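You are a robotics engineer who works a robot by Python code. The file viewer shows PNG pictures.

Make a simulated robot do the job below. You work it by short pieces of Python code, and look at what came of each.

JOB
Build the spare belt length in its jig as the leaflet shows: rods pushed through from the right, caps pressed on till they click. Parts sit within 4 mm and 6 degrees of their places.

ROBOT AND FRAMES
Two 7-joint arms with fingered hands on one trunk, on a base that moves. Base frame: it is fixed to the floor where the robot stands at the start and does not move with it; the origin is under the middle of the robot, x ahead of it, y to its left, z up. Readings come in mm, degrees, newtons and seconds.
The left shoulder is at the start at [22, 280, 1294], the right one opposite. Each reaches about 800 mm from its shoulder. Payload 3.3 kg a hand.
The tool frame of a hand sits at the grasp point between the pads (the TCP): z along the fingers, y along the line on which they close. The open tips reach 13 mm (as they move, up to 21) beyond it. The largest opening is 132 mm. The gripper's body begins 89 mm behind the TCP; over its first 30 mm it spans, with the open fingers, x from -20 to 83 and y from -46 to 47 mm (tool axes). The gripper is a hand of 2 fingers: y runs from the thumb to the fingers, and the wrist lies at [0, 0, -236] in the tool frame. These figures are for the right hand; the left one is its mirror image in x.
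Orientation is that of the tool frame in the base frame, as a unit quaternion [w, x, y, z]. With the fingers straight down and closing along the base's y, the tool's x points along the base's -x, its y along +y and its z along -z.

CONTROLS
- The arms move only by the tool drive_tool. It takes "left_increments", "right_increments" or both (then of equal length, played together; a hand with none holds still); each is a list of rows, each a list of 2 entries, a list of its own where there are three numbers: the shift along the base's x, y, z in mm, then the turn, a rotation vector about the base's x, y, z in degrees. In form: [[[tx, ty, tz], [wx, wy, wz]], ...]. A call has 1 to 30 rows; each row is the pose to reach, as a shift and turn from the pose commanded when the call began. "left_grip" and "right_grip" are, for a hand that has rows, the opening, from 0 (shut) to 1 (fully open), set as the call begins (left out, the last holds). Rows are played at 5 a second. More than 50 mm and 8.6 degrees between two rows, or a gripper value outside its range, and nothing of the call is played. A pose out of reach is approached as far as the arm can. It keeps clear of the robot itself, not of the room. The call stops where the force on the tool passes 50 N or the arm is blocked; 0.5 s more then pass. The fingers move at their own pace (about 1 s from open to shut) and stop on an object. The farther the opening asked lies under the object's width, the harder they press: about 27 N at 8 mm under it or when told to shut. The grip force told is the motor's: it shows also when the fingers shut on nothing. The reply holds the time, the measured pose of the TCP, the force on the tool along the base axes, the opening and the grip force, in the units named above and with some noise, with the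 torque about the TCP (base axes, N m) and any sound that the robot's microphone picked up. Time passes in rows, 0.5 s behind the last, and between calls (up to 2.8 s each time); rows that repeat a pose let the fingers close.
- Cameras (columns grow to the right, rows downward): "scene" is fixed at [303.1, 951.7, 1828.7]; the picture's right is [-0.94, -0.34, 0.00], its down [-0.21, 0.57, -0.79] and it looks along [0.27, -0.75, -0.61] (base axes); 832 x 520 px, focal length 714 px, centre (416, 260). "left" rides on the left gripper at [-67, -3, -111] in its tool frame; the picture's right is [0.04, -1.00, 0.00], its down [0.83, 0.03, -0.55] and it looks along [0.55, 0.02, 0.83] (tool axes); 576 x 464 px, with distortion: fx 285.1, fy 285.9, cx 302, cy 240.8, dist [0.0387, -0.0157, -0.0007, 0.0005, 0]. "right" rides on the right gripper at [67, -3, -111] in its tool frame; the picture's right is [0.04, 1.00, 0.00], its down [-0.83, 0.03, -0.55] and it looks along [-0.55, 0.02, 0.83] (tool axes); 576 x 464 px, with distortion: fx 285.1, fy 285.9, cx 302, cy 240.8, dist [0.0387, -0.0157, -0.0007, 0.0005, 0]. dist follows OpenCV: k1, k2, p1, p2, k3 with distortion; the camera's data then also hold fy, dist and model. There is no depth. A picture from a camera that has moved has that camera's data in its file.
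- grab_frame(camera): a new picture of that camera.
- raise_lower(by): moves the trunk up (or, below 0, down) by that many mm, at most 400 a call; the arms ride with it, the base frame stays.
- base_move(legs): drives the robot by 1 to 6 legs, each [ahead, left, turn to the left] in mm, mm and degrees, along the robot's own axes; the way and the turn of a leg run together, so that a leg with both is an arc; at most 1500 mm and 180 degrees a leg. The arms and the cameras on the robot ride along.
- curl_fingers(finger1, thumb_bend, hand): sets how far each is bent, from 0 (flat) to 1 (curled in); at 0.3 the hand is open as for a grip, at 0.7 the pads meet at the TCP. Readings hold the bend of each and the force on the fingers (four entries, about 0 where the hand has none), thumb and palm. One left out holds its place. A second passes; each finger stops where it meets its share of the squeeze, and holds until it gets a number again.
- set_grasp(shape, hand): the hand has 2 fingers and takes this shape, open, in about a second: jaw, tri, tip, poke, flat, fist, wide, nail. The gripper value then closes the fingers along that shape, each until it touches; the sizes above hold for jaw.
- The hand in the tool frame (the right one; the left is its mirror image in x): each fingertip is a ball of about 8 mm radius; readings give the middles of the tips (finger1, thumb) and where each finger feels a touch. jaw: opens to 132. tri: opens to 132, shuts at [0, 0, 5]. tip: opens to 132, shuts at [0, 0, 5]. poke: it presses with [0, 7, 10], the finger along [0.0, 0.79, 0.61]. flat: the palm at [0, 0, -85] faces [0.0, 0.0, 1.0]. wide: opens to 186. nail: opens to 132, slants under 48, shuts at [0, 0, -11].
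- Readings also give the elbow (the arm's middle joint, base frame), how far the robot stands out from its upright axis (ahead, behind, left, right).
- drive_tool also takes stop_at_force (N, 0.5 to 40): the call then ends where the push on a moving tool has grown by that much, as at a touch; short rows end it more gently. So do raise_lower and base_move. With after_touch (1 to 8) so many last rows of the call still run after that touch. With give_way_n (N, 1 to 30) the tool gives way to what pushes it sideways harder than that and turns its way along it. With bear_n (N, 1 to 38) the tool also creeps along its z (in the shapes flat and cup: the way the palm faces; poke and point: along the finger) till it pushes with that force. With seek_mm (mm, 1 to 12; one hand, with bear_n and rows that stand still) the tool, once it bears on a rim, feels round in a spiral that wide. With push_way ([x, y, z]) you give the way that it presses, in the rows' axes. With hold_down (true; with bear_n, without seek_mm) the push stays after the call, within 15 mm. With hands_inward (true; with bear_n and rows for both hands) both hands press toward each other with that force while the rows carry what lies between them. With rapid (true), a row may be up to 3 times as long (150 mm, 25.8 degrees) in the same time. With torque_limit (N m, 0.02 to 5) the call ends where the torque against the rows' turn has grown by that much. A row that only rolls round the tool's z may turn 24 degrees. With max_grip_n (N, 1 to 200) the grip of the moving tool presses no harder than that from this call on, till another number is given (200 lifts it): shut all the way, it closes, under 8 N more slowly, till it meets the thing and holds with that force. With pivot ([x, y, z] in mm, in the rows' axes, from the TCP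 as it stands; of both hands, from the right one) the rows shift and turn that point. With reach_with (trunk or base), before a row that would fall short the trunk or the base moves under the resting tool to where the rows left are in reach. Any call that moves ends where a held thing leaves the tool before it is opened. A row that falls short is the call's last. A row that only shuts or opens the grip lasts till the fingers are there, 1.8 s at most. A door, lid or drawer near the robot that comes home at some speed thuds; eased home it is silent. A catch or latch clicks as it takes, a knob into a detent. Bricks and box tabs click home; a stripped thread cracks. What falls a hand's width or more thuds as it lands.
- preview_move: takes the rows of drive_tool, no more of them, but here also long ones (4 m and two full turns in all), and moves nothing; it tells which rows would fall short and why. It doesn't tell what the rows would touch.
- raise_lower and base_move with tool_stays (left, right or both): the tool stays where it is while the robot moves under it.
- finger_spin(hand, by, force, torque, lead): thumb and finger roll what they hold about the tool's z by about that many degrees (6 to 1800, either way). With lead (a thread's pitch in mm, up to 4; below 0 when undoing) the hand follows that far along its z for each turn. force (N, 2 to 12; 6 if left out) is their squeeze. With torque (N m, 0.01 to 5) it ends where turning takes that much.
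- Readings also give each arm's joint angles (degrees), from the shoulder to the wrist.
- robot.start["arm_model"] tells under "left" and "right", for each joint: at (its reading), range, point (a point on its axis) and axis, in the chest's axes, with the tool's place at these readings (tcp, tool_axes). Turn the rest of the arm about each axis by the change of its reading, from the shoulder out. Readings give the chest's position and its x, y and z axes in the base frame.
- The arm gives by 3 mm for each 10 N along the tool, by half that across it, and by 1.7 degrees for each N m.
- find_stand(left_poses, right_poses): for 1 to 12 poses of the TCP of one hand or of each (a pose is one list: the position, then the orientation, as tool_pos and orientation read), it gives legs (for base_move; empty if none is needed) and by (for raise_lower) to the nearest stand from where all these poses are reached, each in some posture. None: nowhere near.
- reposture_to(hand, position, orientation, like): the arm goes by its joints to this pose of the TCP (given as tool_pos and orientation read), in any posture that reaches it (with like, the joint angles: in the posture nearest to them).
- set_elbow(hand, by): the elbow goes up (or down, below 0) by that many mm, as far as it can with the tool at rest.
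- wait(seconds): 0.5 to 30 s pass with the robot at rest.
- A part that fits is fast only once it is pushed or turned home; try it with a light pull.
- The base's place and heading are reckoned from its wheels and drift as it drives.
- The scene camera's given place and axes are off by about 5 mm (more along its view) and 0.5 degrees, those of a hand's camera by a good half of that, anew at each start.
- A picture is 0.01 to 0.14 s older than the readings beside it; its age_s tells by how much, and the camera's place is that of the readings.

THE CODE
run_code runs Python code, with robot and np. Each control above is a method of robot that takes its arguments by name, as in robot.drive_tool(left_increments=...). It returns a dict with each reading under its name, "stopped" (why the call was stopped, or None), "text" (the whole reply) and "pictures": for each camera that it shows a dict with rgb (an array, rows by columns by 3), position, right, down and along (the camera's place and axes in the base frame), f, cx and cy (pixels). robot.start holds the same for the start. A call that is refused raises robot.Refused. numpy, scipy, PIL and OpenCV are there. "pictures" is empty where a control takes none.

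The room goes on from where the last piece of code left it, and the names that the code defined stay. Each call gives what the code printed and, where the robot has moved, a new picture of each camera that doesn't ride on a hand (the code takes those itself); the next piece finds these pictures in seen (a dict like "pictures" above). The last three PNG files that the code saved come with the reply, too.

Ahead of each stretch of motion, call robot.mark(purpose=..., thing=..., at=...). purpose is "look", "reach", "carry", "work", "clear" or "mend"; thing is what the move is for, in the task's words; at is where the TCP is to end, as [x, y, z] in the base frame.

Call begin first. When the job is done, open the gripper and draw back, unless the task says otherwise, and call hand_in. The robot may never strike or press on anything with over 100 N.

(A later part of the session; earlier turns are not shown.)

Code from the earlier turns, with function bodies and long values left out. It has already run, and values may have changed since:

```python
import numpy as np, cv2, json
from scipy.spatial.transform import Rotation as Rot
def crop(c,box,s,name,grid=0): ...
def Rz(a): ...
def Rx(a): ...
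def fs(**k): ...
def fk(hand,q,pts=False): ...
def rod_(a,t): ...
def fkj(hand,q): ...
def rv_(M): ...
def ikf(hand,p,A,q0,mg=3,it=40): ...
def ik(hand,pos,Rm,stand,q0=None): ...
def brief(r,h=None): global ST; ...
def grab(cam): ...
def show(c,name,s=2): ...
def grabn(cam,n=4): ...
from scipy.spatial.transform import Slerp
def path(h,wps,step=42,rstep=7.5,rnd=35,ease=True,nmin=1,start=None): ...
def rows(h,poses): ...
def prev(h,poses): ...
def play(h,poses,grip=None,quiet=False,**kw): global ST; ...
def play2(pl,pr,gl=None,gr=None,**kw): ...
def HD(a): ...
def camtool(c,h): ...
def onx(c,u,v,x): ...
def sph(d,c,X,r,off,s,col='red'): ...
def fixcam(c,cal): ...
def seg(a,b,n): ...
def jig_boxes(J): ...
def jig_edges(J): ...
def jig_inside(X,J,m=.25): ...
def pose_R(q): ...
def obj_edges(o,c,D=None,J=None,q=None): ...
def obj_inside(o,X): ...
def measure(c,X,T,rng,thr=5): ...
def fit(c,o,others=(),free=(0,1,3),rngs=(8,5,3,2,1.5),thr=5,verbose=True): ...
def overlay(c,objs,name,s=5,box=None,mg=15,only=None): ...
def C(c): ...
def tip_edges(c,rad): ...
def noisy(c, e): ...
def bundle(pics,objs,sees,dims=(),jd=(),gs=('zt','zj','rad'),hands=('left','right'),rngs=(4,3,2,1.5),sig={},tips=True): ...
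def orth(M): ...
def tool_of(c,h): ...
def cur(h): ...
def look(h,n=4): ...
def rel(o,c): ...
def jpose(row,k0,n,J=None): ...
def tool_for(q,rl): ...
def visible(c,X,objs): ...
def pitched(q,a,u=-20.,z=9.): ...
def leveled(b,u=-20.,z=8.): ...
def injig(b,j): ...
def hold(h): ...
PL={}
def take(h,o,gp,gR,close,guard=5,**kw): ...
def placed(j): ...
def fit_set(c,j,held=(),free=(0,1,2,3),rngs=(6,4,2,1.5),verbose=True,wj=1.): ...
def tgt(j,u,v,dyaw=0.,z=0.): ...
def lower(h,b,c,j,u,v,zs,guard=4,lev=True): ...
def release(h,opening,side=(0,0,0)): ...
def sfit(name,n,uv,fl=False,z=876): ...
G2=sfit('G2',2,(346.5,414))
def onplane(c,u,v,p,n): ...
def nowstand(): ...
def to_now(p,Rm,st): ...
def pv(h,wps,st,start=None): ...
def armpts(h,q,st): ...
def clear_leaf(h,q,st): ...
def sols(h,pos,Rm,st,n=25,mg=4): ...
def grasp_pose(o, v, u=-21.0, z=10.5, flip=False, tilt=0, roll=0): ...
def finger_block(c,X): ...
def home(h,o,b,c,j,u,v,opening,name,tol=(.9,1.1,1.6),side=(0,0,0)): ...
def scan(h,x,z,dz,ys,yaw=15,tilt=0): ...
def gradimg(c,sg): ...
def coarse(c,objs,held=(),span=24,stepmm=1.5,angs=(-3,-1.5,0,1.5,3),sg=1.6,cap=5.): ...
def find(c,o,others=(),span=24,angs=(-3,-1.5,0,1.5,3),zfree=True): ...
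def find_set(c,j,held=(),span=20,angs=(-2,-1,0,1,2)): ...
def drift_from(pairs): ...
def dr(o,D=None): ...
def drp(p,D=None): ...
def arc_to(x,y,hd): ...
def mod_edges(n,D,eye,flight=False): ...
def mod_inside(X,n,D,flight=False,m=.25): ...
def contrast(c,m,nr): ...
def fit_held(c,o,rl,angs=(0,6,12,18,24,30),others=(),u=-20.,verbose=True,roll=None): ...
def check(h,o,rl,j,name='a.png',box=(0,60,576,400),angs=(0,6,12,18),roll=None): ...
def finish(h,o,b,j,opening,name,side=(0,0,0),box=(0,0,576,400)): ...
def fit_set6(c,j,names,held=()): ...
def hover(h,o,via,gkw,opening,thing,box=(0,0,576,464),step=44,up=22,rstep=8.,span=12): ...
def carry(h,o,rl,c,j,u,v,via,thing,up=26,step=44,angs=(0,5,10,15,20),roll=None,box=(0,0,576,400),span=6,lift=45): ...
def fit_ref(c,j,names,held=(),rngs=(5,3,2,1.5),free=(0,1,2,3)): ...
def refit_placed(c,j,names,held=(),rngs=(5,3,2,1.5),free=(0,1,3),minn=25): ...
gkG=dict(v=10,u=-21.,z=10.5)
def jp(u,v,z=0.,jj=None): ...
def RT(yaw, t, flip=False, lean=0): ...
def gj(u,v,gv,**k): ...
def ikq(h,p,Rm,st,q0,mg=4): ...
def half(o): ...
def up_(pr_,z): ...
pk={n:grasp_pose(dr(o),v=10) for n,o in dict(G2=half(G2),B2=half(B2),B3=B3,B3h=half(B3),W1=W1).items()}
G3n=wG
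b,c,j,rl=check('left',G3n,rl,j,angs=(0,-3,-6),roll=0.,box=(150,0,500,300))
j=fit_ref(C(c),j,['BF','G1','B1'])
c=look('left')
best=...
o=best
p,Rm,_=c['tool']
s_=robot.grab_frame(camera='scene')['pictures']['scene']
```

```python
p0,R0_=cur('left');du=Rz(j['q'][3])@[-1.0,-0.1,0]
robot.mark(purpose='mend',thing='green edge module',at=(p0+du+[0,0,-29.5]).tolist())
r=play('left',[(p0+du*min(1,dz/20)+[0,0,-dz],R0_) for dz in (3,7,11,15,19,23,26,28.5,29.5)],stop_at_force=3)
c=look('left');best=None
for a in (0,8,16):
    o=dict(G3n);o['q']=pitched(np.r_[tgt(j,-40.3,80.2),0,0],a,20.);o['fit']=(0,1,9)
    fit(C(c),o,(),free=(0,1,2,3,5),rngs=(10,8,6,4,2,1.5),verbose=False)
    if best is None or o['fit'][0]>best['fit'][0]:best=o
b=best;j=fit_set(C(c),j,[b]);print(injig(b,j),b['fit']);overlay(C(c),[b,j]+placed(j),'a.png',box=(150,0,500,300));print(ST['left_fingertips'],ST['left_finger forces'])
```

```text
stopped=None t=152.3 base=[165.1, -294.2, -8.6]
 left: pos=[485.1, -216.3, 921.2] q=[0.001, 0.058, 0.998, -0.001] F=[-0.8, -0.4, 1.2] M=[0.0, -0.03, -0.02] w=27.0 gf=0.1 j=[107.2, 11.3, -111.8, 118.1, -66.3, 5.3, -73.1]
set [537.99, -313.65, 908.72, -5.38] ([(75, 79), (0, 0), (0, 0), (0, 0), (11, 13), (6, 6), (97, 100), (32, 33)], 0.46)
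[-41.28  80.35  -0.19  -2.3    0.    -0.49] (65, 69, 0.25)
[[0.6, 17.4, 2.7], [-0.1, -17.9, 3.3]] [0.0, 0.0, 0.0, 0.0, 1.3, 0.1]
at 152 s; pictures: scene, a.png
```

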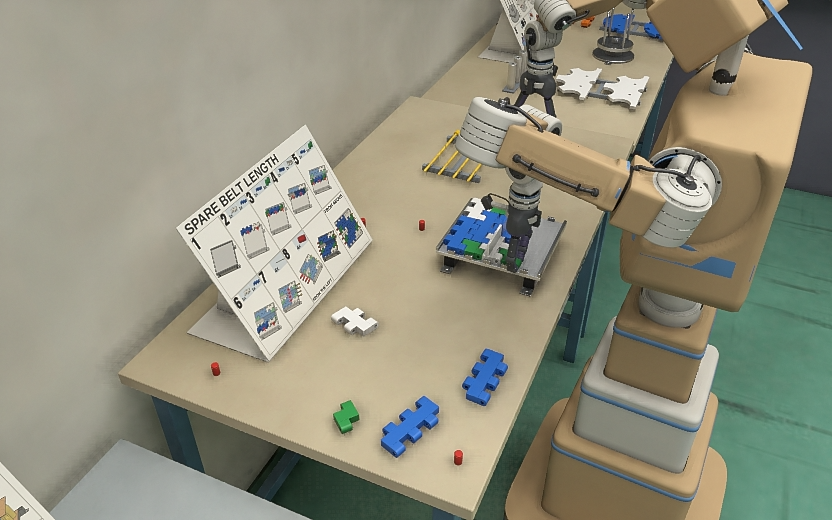

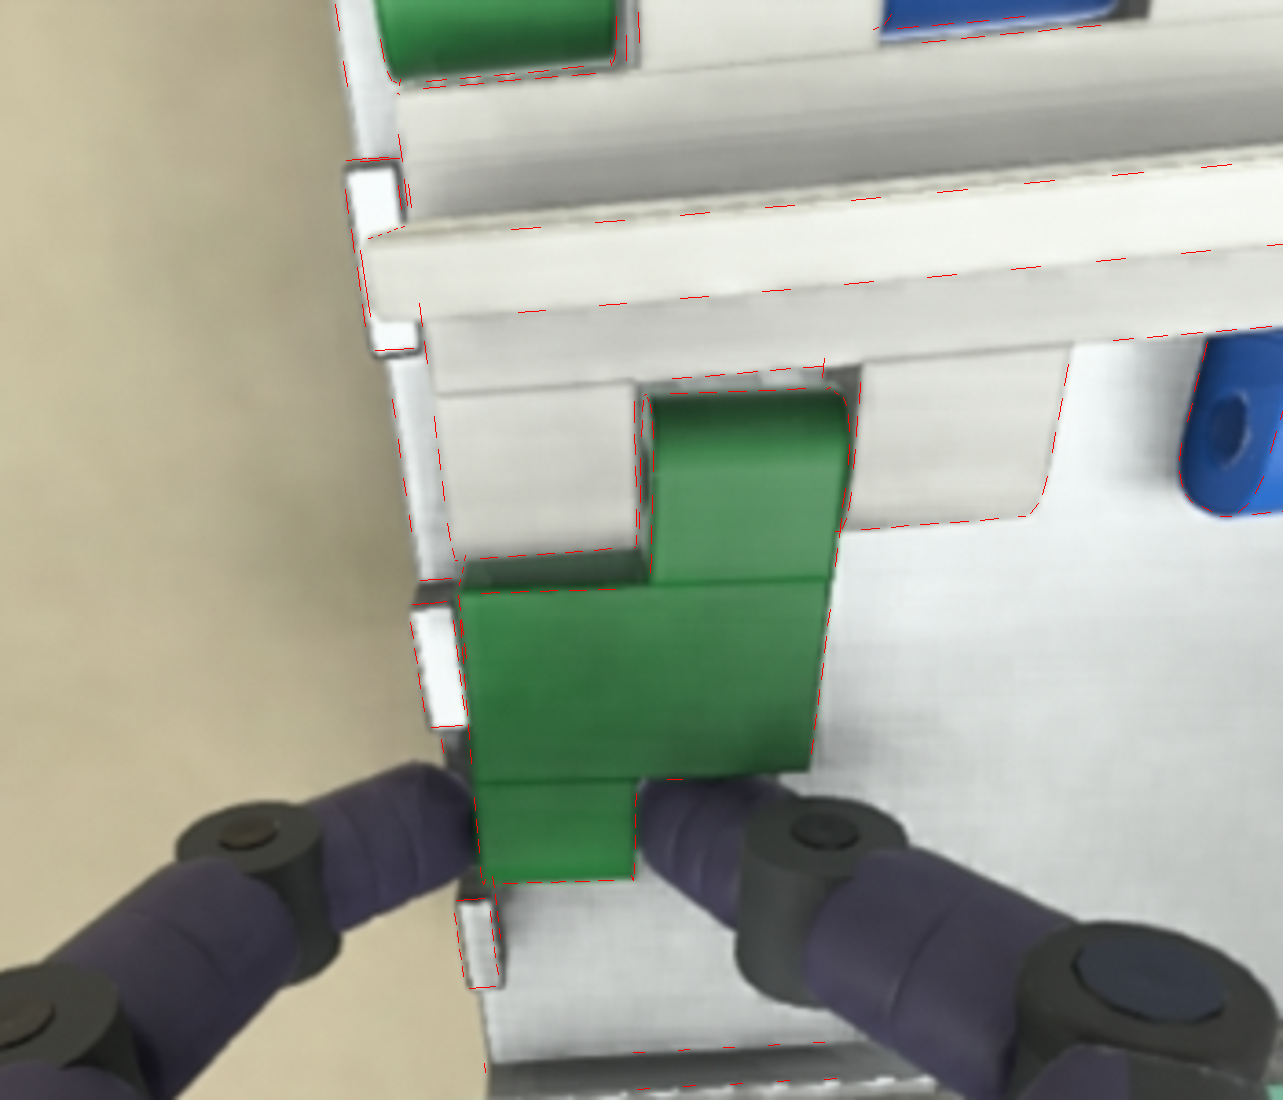

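```python
p0,R0_=cur('left');du=Rz(j['q'][3])@[1.4,0,0]
r=play('left',[(p0+du+[0,0,0.3],R0_)]*2)
robot.mark(purpose='clear',thing='green edge module',at=(p0+[0,0,30]).tolist())
play('left',hold('left'),grip=38/132);print(ST['left_fingertips'],ST['left_finger forces'])
c=look('left');fit(C(c),b,(),free=(0,1,2,3,5),rngs=(6,4,2,1.5),verbose=False);j=fit_set(C(c),j,[b]);print(injig(b,j),b['fit']);overlay(C(c),[b,j]+placed(j),'a.png',box=(150,0,500,300))
```

```text
stopped=None t=152.7 base=[165.1, -294.2, -8.6]
 left: pos=[486.8, -215.5, 923.2] q=[0.001, 0.058, 0.998, -0.001] F=[-0.1, 0.0, 0.4] M=[-0.02, -0.01, 0.04] w=27.0 gf=0.1 j=[107.2, 11.3, -111.8, 117.9, -66.3, 5.4, -73.3]
stopped=None t=153.9 base=[165.1, -294.2, -8.6]
 left: pos=[485.9, -215.0, 924.1] q=[0.001, 0.058, 0.998, -0.003] F=[0.5, 1.1, 4.3] M=[-0.15, 0.01, 0.03] w=41.3 gf=0.1 j=[107.3, 11.6, -111.7, 118.0, -66.3, 5.5, -73.4]
[[-0.2, 27.2, 5.0], [-0.1, -30.6, 5.0]] [0.0, 0.1, 0.0, 0.0, 4.8, 0.1]
set [538.41, -311.66, 907.93, -5.3] ([(84, 87), (0, 0), (0, 0), (0, 0), (13, 14), (9, 9), (98, 100), (34, 36)], 0.51)
[-40.77  80.05  -0.28  -2.46   0.    -0.33] (68, 73, 0.29)
at 154 s; pictures: scene, a.png
```

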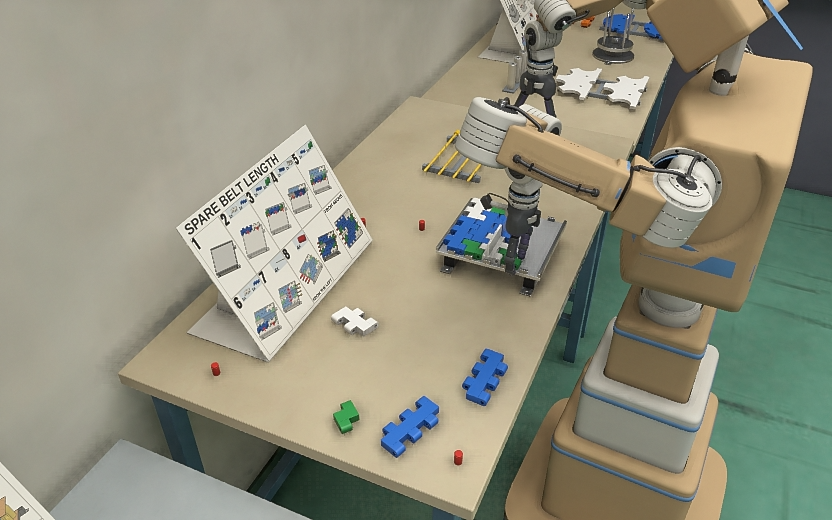

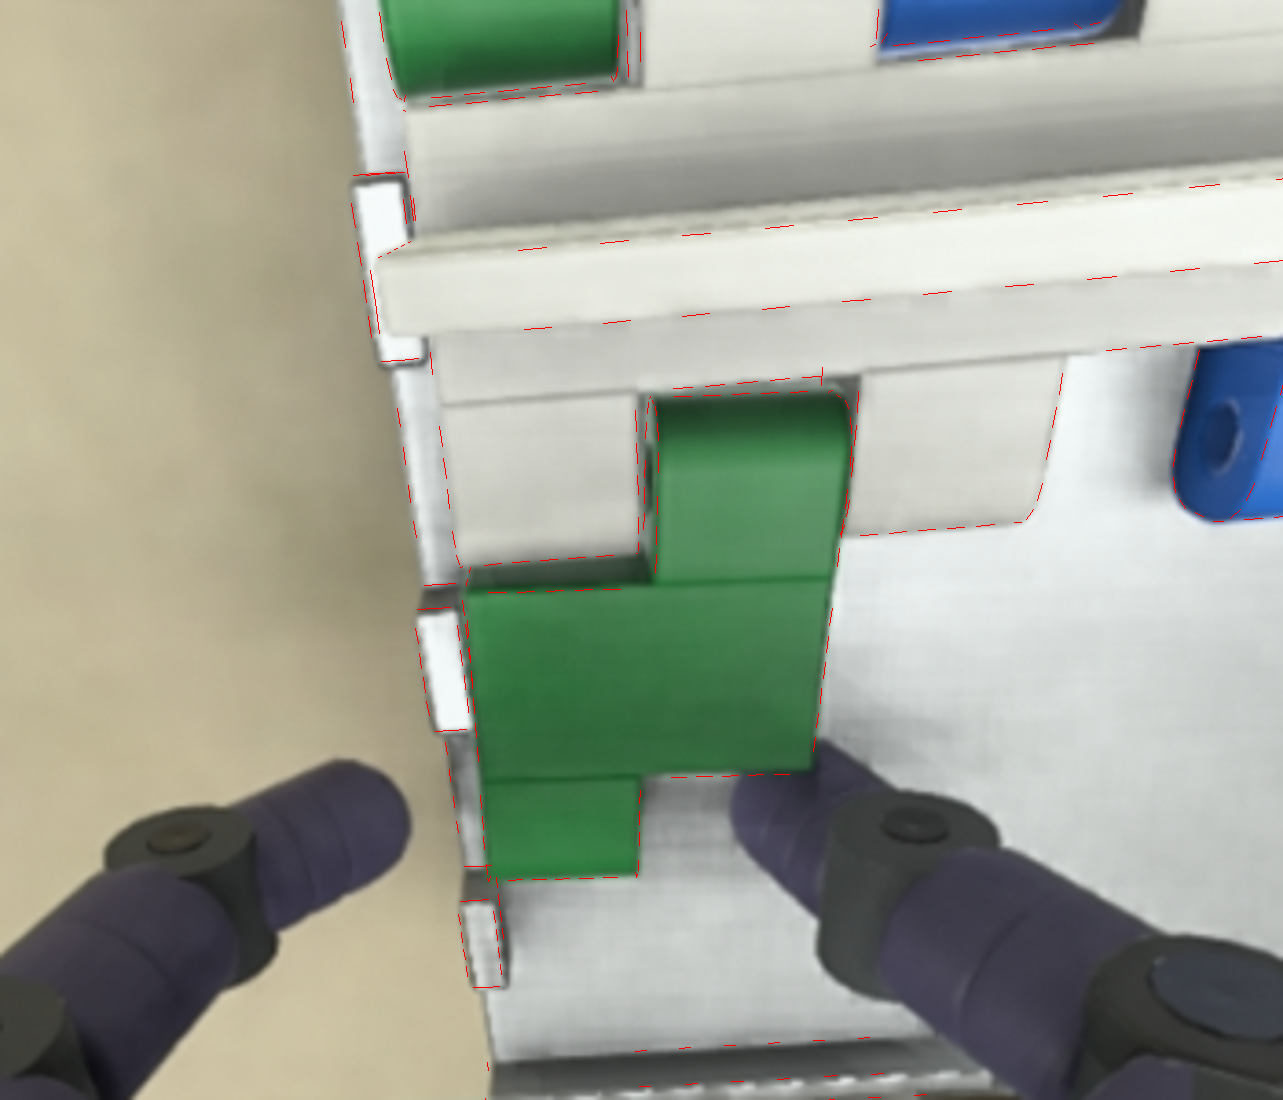

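```python
p0,R0_=cur('left');du=Rz(j['q'][3])@[-2.0,0,0]
r=play('left',[(p0+du*min(1,dz/4)+[0,0,dz],R0_) for dz in (3,7,14,24,36)])
d=injig(b,j);PL['G3']=dict(name='G3',n=2,fl=False,uv=d[[0,1,3]])
c=look('left');j=fit_set(C(c),j);refit_placed(C(c),j,['WF','G3','BF']);overlay(C(c),[j]+placed(j),'a.png',box=(100,0,576,330))
def release(h,opening,side=(0,0,0),thing='belt module'):
    p0,R0_=cur(h);robot.mark(purpose='clear',thing=thing,at=(p0+[0,0,30]).tolist())
    play(h,hold(h),grip=opening/132);ff=ST[h+'_finger forces'];tp_=np.array(ST[h+'_fingertips']);print(ff,tp_.tolist(),'gap',tp_[0,1]-tp_[1,1]-16)
    if ff[0]>.5 and ff[4]>.5: raise RuntimeError('both fingers still touch')
    p0,R0_=cur(h);side=np.array(side,float)
    return play(h,[(p0+[0,0,dz]+side,R0_) for dz in (2.5,5.5,10,18,30)])
```

```text
stopped=None t=155.4 base=[165.1, -294.2, -8.6]
 left: pos=[484.0, -216.0, 959.8] q=[0.001, 0.057, 0.998, -0.001] F=[-0.6, 0.2, 0.1] M=[-0.05, 0.03, -0.04] w=38.2 gf=0.1 j=[112.8, 12.4, -108.9, 120.3, -67.2, 11.2, -71.3]
set [538.11, -313.22, 908.51, -5.29] ([(99, 99), (0, 0), (0, 0), (0, 0), (15, 15), (9, 11), (103, 109), (65, 67), (67, 69)], 0.38)
WF in jig [ 0.49 60.08  0.    0.28] (103, 109, 0.34) 
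BF in jig [ -0.91 -39.53   0.     0.1 ] (65, 67, 0.26) 
G3 in jig [-40.64  80.24   0.    -1.98] (67, 68, 0.38)
at 155 s; pictures: scene, a.png
```

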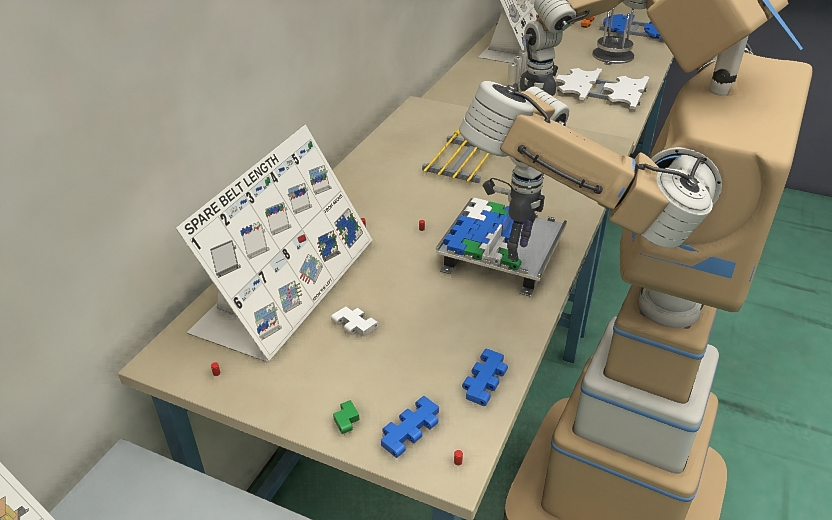

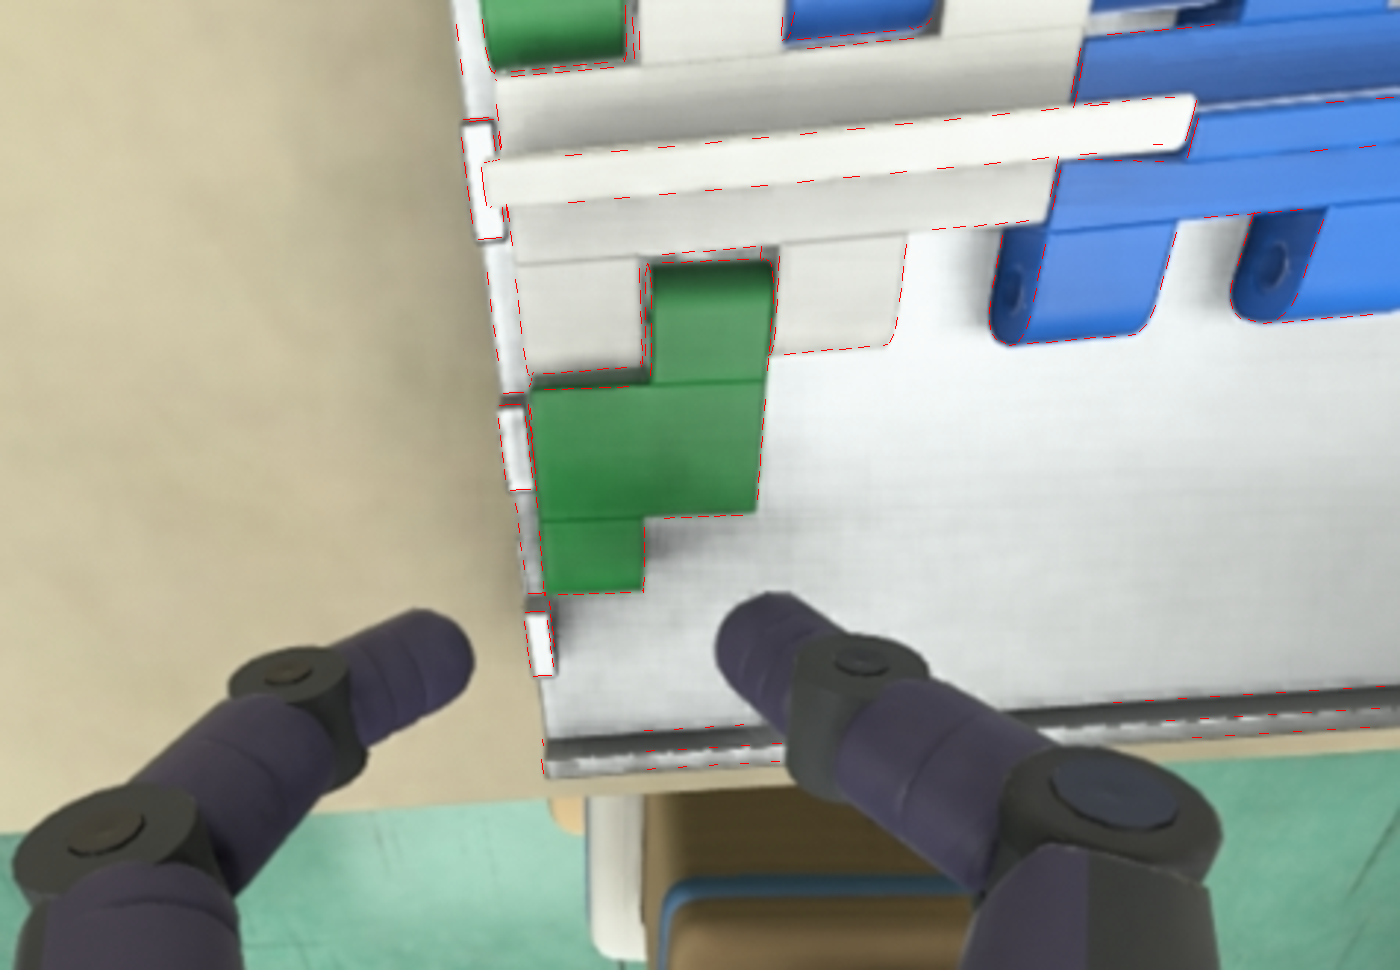

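```python
G2n=dr(half(G2))
w,c=hover('left',G2n,[((520,-100,975),.25),((650,140,965),.85)],gkG,31,'green edge module',up=22,span=14,step=46,rstep=8.3)
```

```text
20 every row is in reach
stopped=None t=160.7 base=[165.1, -294.2, -8.6]
 left: pos=[684.7, 210.6, 899.2] q=[-0.001, 0.931, -0.366, 0.002] F=[0.4, 0.6, 0.7] M=[0.01, 0.0, 0.0] w=30.2 gf=0.1 j=[97.4, 42.5, -134.4, 36.1, -67.5, 34.4, -35.5]
G2 [676.2, 230.68, 859.19, 136.77] edges/vis/med (73, 73, 0.18)
to go [ -0.28   0.19 -23.89]
at 161 s; pictures: scene, a.png
```

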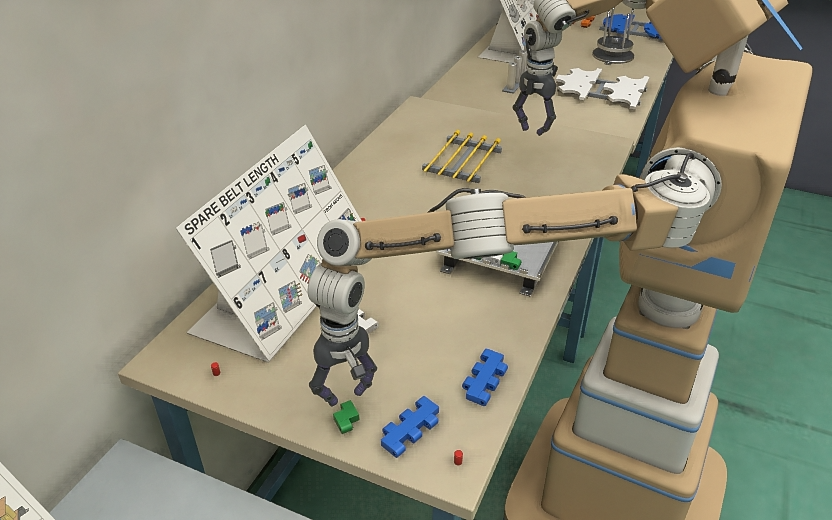

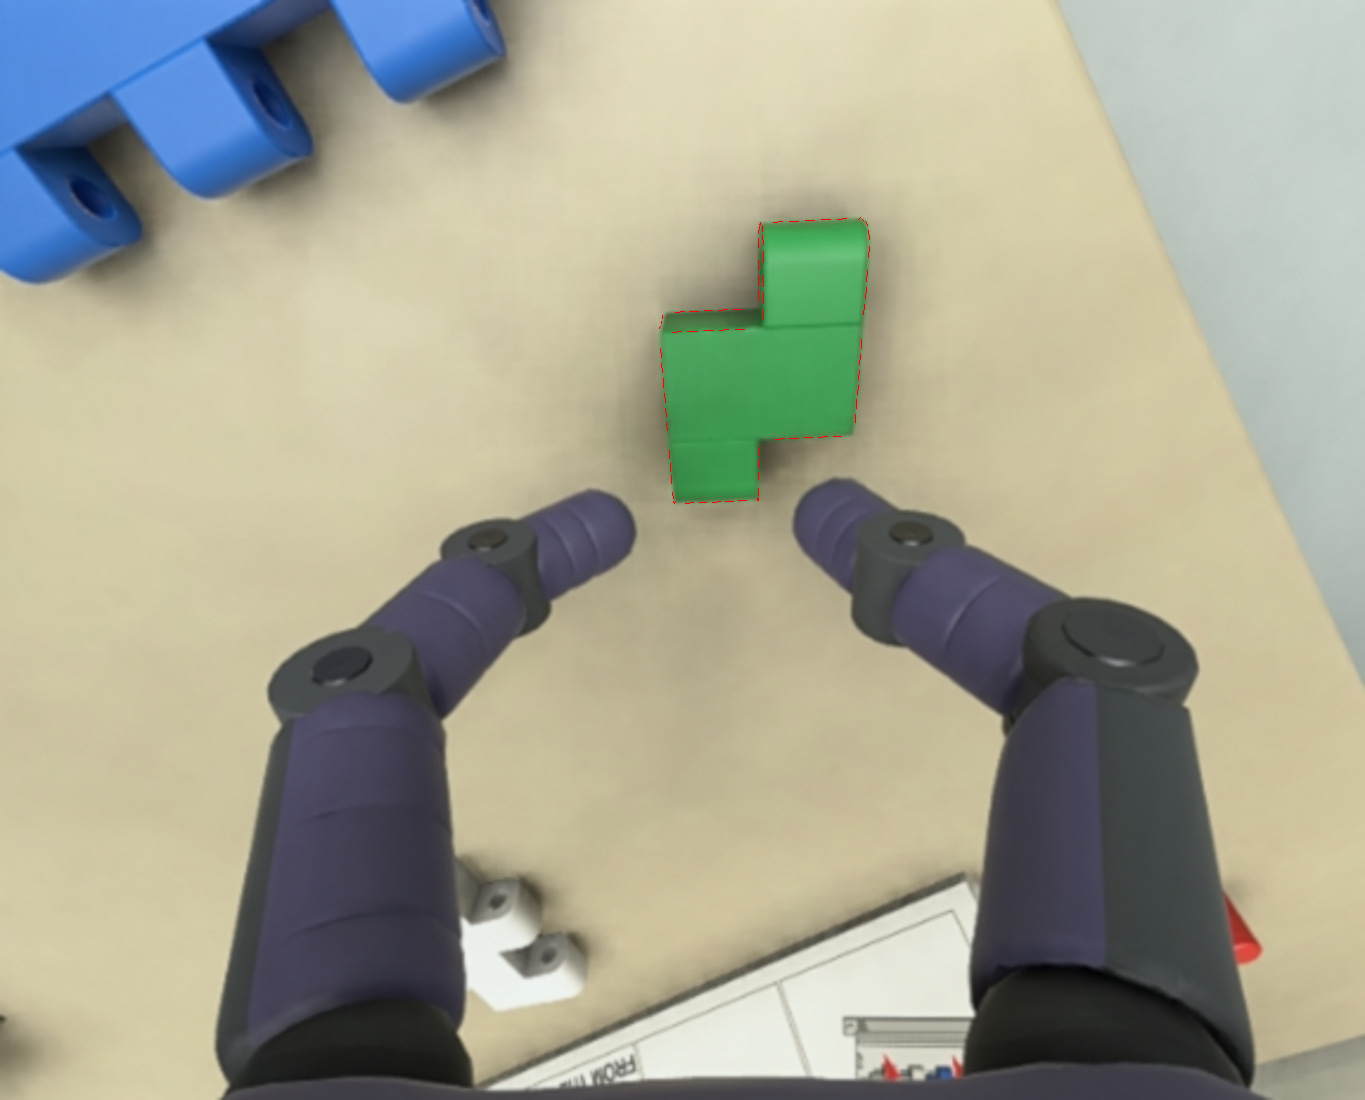

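```python
G2n=w;gp,gR=grasp_pose(w,v=10,u=-21.,z=11.2)
b,c,rl=take('left',w,gp,gR,12)
b=fit_held(c,G2n,rl,angs=(0,3),roll=0.);rl=rel(b,c)
res=carry('left',G2n,rl,c,j,-40.6,-80.2,[((590,90,968),.3),((478,-215,978),.85)],'green edge module',up=23,lift=45,roll=0.,angs=(0,3,6,10),step=46)
if res: b,c,j,rl=res
```

```text
stopped=None t=162.2 base=[165.1, -294.2, -8.6]
 left: pos=[685.1, 208.5, 875.6] q=[-0.001, 0.931, -0.366, 0.0] F=[0.6, -0.1, -0.9] M=[0.03, 0.02, 0.01] w=30.2 gf=0.1 j=[93.1, 41.3, -134.5, 33.3, -64.0, 35.8, -34.3]
stopped=None t=163.5 base=[165.1, -294.2, -8.6]
 left: pos=[685.4, 208.1, 875.5] q=[-0.001, 0.931, -0.366, 0.0] F=[0.6, 0.4, 0.0] M=[0.01, 0.02, -0.04] w=15.3 gf=6.8 j=[93.0, 41.2, -134.5, 33.3, -63.9, 35.9, -34.3]
[7.8, 0.0, 0.0, 0.0, 7.3, 0.1] [[0.0, 14.2, 4.3], [-0.6, -15.4, 3.9]]
G2 [676.54, 229.46, 859.69, 138.26] edges/vis/med (68, 69, 0.28)
in hand [-20.68  -9.57  14.26]
held [676.79, 229.31, 859.33, 138.03, 0.0, 1.96] (68, 69, 0.22)
23 left hand would fall short: row 21, 22, 23, 24 (row 21: the arm would meet the robot's body; short by 13.0 mm and 2.0 degrees; the last pose is in reach with the trunk moved by -350.0 mm; with reach_with the robot looks for a place from which the rows are in reach)
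at 163 s; pictures: scene
```

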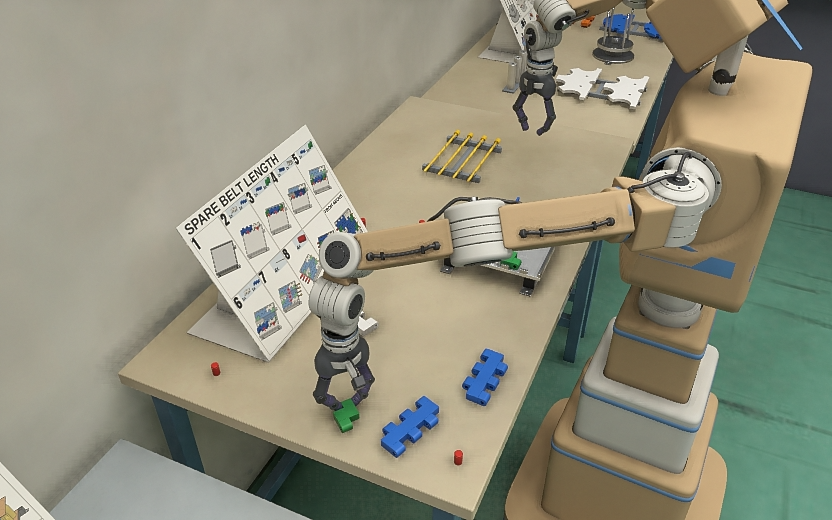

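```python
places=[gj(-40,80,10),gj(-40,-80,10),gj(-40,0,10),gj(-80,40,10),gj(-80,-60,10)]
def chain(h,wps,st):
    """preview through waypoints with dense turning"""
    W=[to_now(p,Rm,st) for p,Rm in wps]
    pp=path(h,W,step=150,rstep=40,rnd=1,ease=False);return prev(h,pp).split('\n')[0][:150]
p0,R0_=cur('left');n_=nowstand()
for st in [(165,-320,-8.6,n_[3]),(165,-330,-8.6,n_[3]),(165,-340,-8.6,n_[3]),(165,-315,-12,n_[3]),(160,-330,-10,n_[3])]:
    mid=(np.array([560,0,975.]),HD(60))
    print(st[:3],'|',chain('left',[mid,up_(places[0],55),up_(places[1],55),places[1],up_(places[4],50),places[4],up_(places[3],50),places[3]],st),'|',chain('left',[mid,up_(pk['W1'],60),pk['W1']],st))
```

```text
(165, -320, -8.6) | every row is in reach | every row is in reach
(165, -330, -8.6) | every row is in reach | every row is in reach
(165, -340, -8.6) | every row is in reach | every row is in reach
(165, -315, -12) | every row is in reach | every row is in reach
(160, -330, -10) | every row is in reach | every row is in reach
at 163 s; pictures: scene
```

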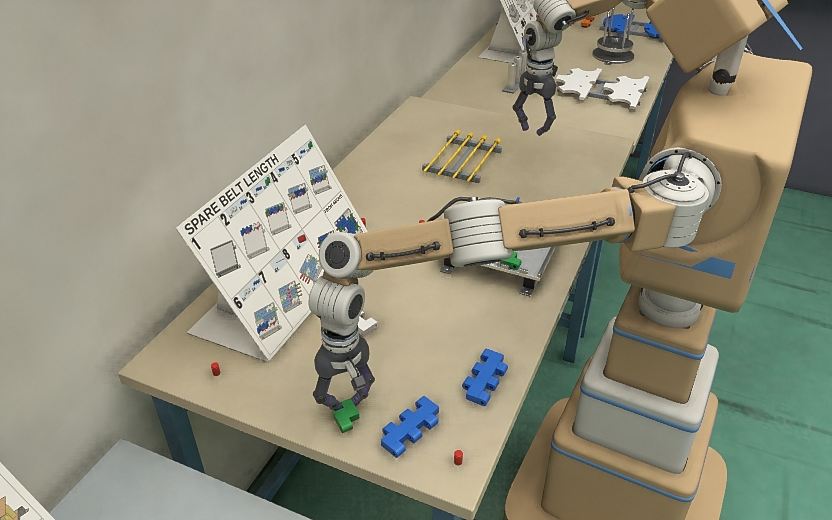

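```python
st=(167,-334,-8.6,n_[3]);mid=(np.array([560,0,975.]),HD(60))
for n in ('B2','B3','B3h'):print(n,chain('left',[mid,up_(places[0],55),up_(pk[n],90),pk[n]],st))
tp,tR=tool_for(tgt(j,-40.6,-80.2),rel(leveled(b),c));p0,R0_=cur('left');sl=Slerp([0,1],Rot.from_matrix([R0_,tR]))
pp=path('left',[(p0+[0,0,45],R0_),(np.array([590,90,968.]),sl(.3).as_matrix()),(np.array([478,-215,978.]),sl(.85).as_matrix()),(tp+[-2,40,52],tR)],rnd=35,step=46,rstep=8.3)
t=prev('left',pp).split('\n')[0];print(len(pp),t)
if 'every row' in t:
    robot.mark(purpose='carry',thing='green edge module',at=tp.tolist())
    play('left',pp,grip=9/132);print(ST['left_finger forces'])
    r=robot.base_move(legs=[arc_to(*st[:3])]);brief(r,'left')
    c=look('left');b=fit_held(c,G2n,rl,angs=(0,5,10,15),roll=0.);rl=rel(b,c);j=find_set(C(c),j,[b],span=10,angs=(-1,0,1));print('in jig',injig(leveled(b),j))
    overlay(C(c),[b,j]+placed(j),'a.png',box=(0,0,576,464))
```

```text
B2 every row is in reach
B3 every row is in reach
B3h every row is in reach
20 every row is in reach
stopped=None t=168.1 base=[165.1, -294.2, -8.6]
 left: pos=[465.7, -336.1, 974.5] q=[-0.001, 0.053, 0.999, 0.002] F=[-0.4, -0.6, -0.2] M=[0.02, -0.01, 0.01] w=14.7 gf=19.2 j=[114.9, -10.7, -106.6, 97.3, -66.0, 20.7, -68.4]
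[20.2, 0.1, 0.1, 0.0, 18.8, 0.0]
stopped=None t=169.6 base=[167.1, -330.8, -8.6]
 left: pos=[467.5, -377.2, 974.4] q=[0.0, 0.052, 0.999, 0.001] F=[0.7, 0.1, -0.1] M=[0.0, 0.02, -0.01] w=14.7 gf=19.7 j=[114.9, -10.7, -106.6, 97.5, -65.9, 20.6, -68.3]
held [483.79, -388.6, 958.72, -5.32, 0.0, 10.05] (68, 69, 0.27)
set [537.35, -313.04, 908.48, -5.2] ([(58, 62), (0, 0), (0, 0), (14, 14), (0, 0), (31, 32), (61, 63), (172, 175), (56, 56)], 0.34)
in jig [-44.79 -80.1   53.6   -0.12   0.     0.  ]
at 170 s; pictures: scene, a.png
```

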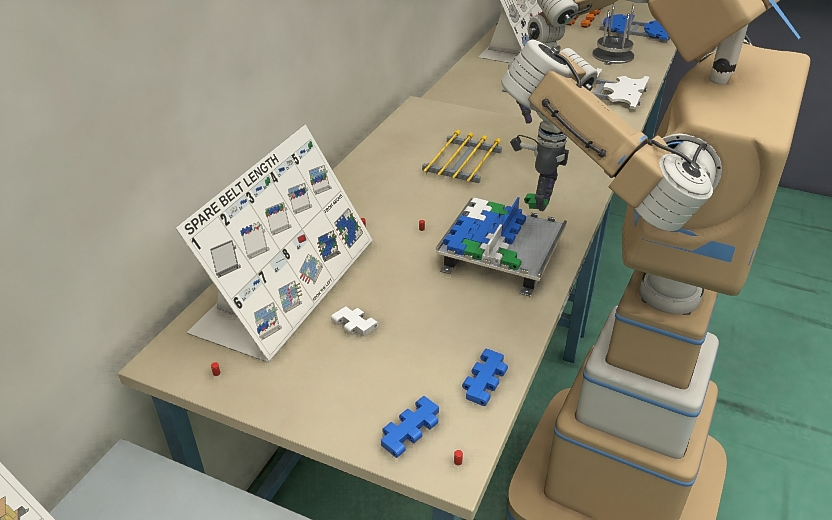

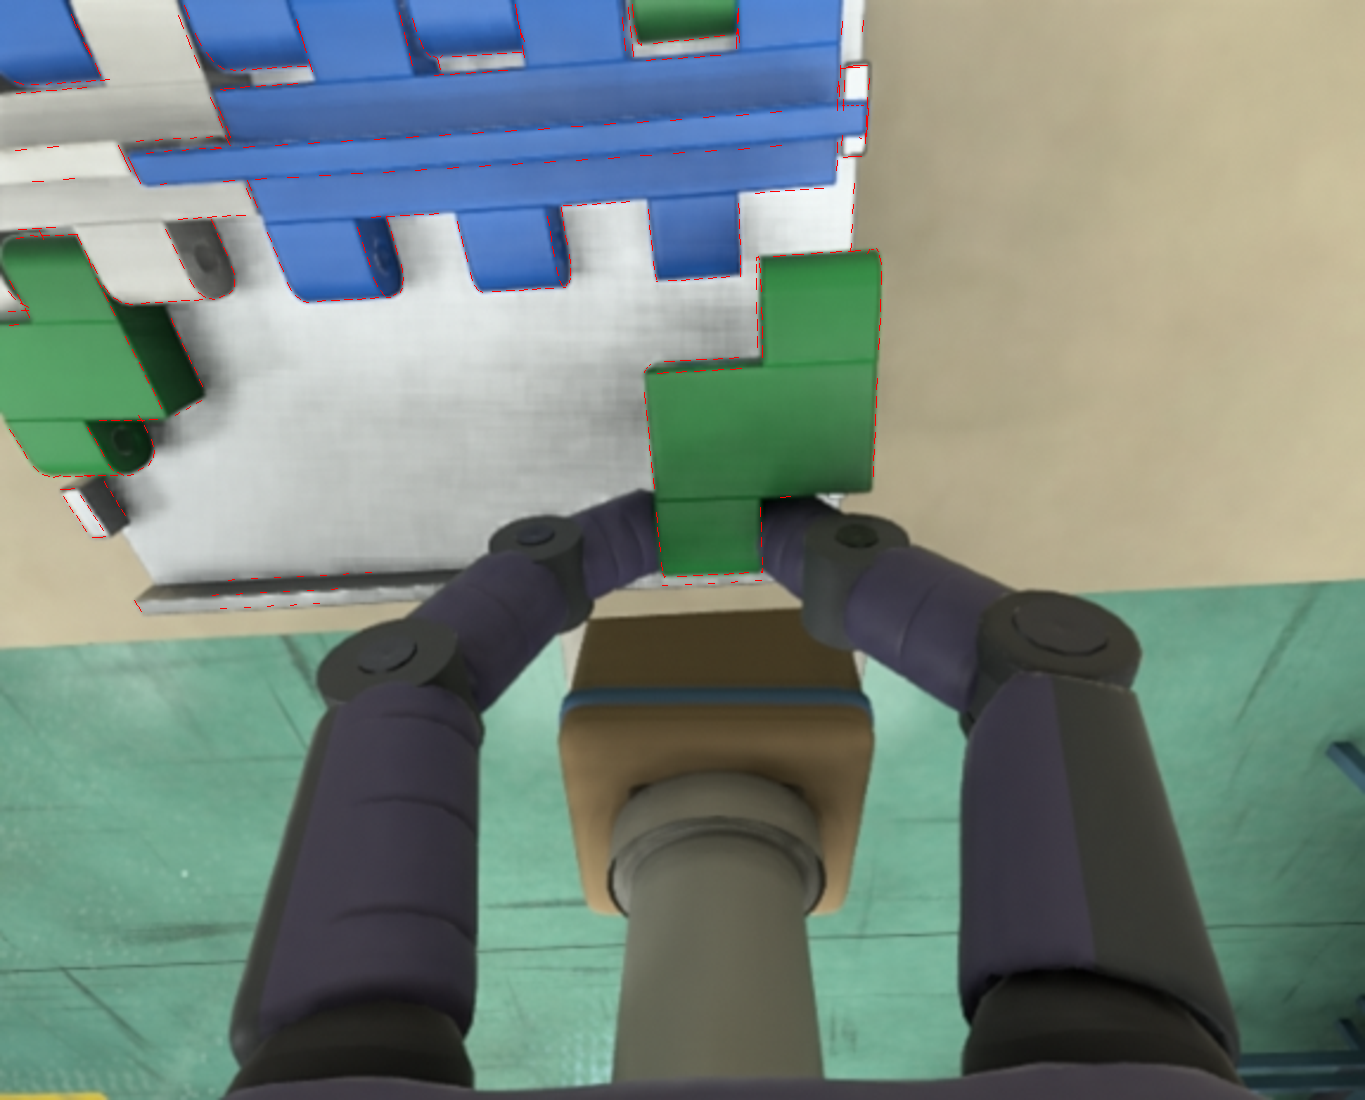

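```python
tp,tR=tool_for(tgt(j,-41.0,-80.3),rel(leveled(b),c))
r=play('left',[(tp+[0,0,z],tR) for z in (46,36,29,25)])
b,c,j,rl=check('left',G2n,rl,j,angs=(0,3),roll=0.,box=(150,0,500,300))
d=injig(leveled(b),j)
r=lower('left',b,c,j,-40.8,-80.1,[22,19,16.5,15],guard=3)
b,c,j,rl=check('left',G2n,rl,j,angs=(0,-3,-6),roll=0.,box=(150,0,500,300))
```

```text
stopped=None t=171.7 base=[167.1, -330.7, -8.6]
 left: pos=[473.0, -374.5, 947.0] q=[0.0, 0.052, 0.999, 0.002] F=[0.3, -0.1, -0.4] M=[-0.02, 0.02, -0.01] w=14.8 gf=20.4 j=[111.3, -11.0, -109.7, 96.4, -64.2, 17.2, -69.5]
held [490.36, -384.87, 931.26, -5.47, 0.0, 10.27] (66, 68, 0.21)
set [538.43, -311.93, 909.0, -5.12] ([(71, 73), (0, 0), (0, 0), (15, 15), (0, 0), (25, 26), (41, 42), (171, 175), (38, 38)], 0.4)
in jig [-39.63 -76.94  25.69  -0.36   0.     0.  ] pitch 10.3
step [ -1.52  -3.15 -25.69]
stopped=None t=172.8 base=[167.1, -330.7, -8.6]
 left: pos=[472.0, -377.6, 936.3] q=[-0.002, 0.047, 0.999, 0.002] F=[0.6, 0.5, 0.3] M=[0.0, 0.02, 0.01] w=14.8 gf=19.7 j=[109.7, -12.1, -110.8, 95.1, -63.8, 16.1, -69.2]
held [489.01, -388.57, 918.52, -4.68, 0.0, 10.67] (64, 68, 0.24)
set [538.12, -312.7, 907.8, -4.97] ([(64, 64), (0, 0), (0, 0), (13, 14), (0, 0), (23, 23), (28, 31), (166, 170), (20, 20)], 0.4)
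in jig [-40.53 -79.83  14.29   0.29   0.     0.  ] pitch 10.7
at 173 s; pictures: scene, a.png
```

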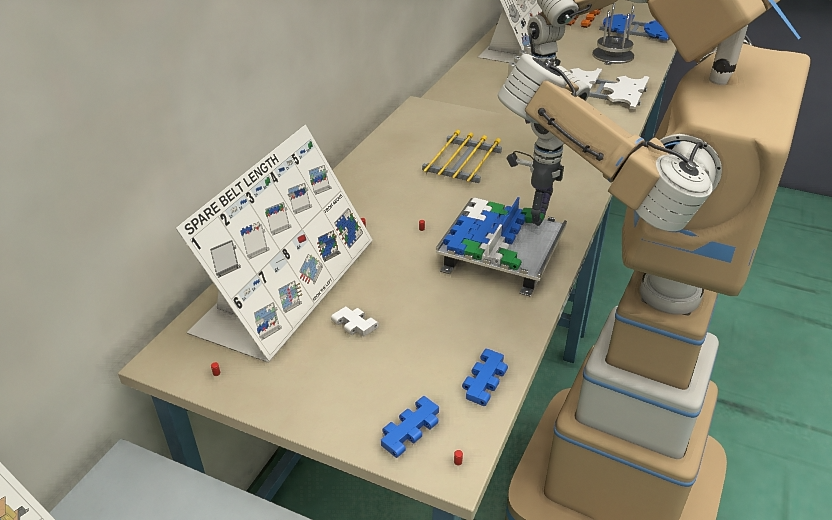

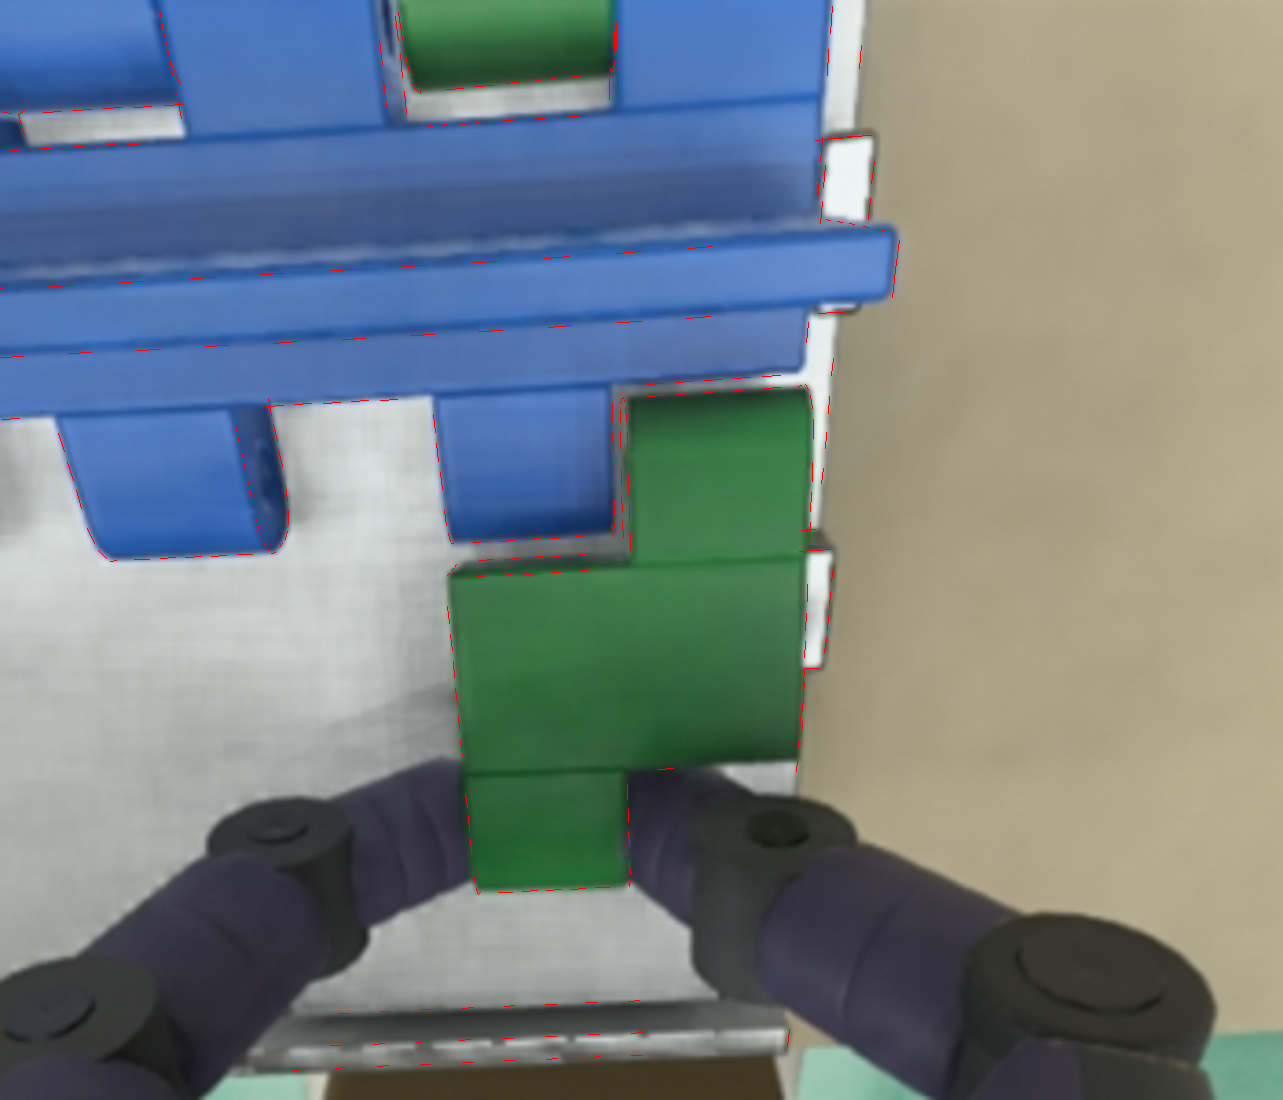

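```python
r=lower('left',b,c,j,-40.8,-79.9,[11.5,8.5,5.5,3,1.2,0.3],guard=4)
b,c,j,rl=check('left',G2n,rl,j,angs=(-10,-7,-4,0),roll=0.,box=(150,0,500,300))
```

```text
step [ -0.22   0.05 -14.29]
stopped=stopped in row 6 (left hand): the force on the tool changed by as much as was asked; the commanded pose now lies on the row's line, as far along as the tool got t=174.6 base=[167.1, -330.7, -8.6]
 left: pos=[471.5, -378.2, 924.5] q=[-0.001, 0.047, 0.999, 0.001] F=[0.5, 0.0, 0.9] M=[-0.01, -0.06, -0.01] w=15.2 gf=21.0 j=[108.1, -12.7, -112.0, 94.5, -63.1, 14.6, -69.4]
held [490.31, -390.1, 910.12, -5.14, 0.0, 2.13] (65, 68, 0.29)
set [538.59, -313.55, 908.92, -4.99] ([(63, 63), (0, 0), (0, 0), (13, 13), (0, 0), (19, 19), (13, 13), (149, 156), (6, 6)], 0.35)
in jig [-41.12 -80.46   1.94  -0.15   0.     0.  ] pitch 2.1
at 175 s; pictures: scene, a.png
```

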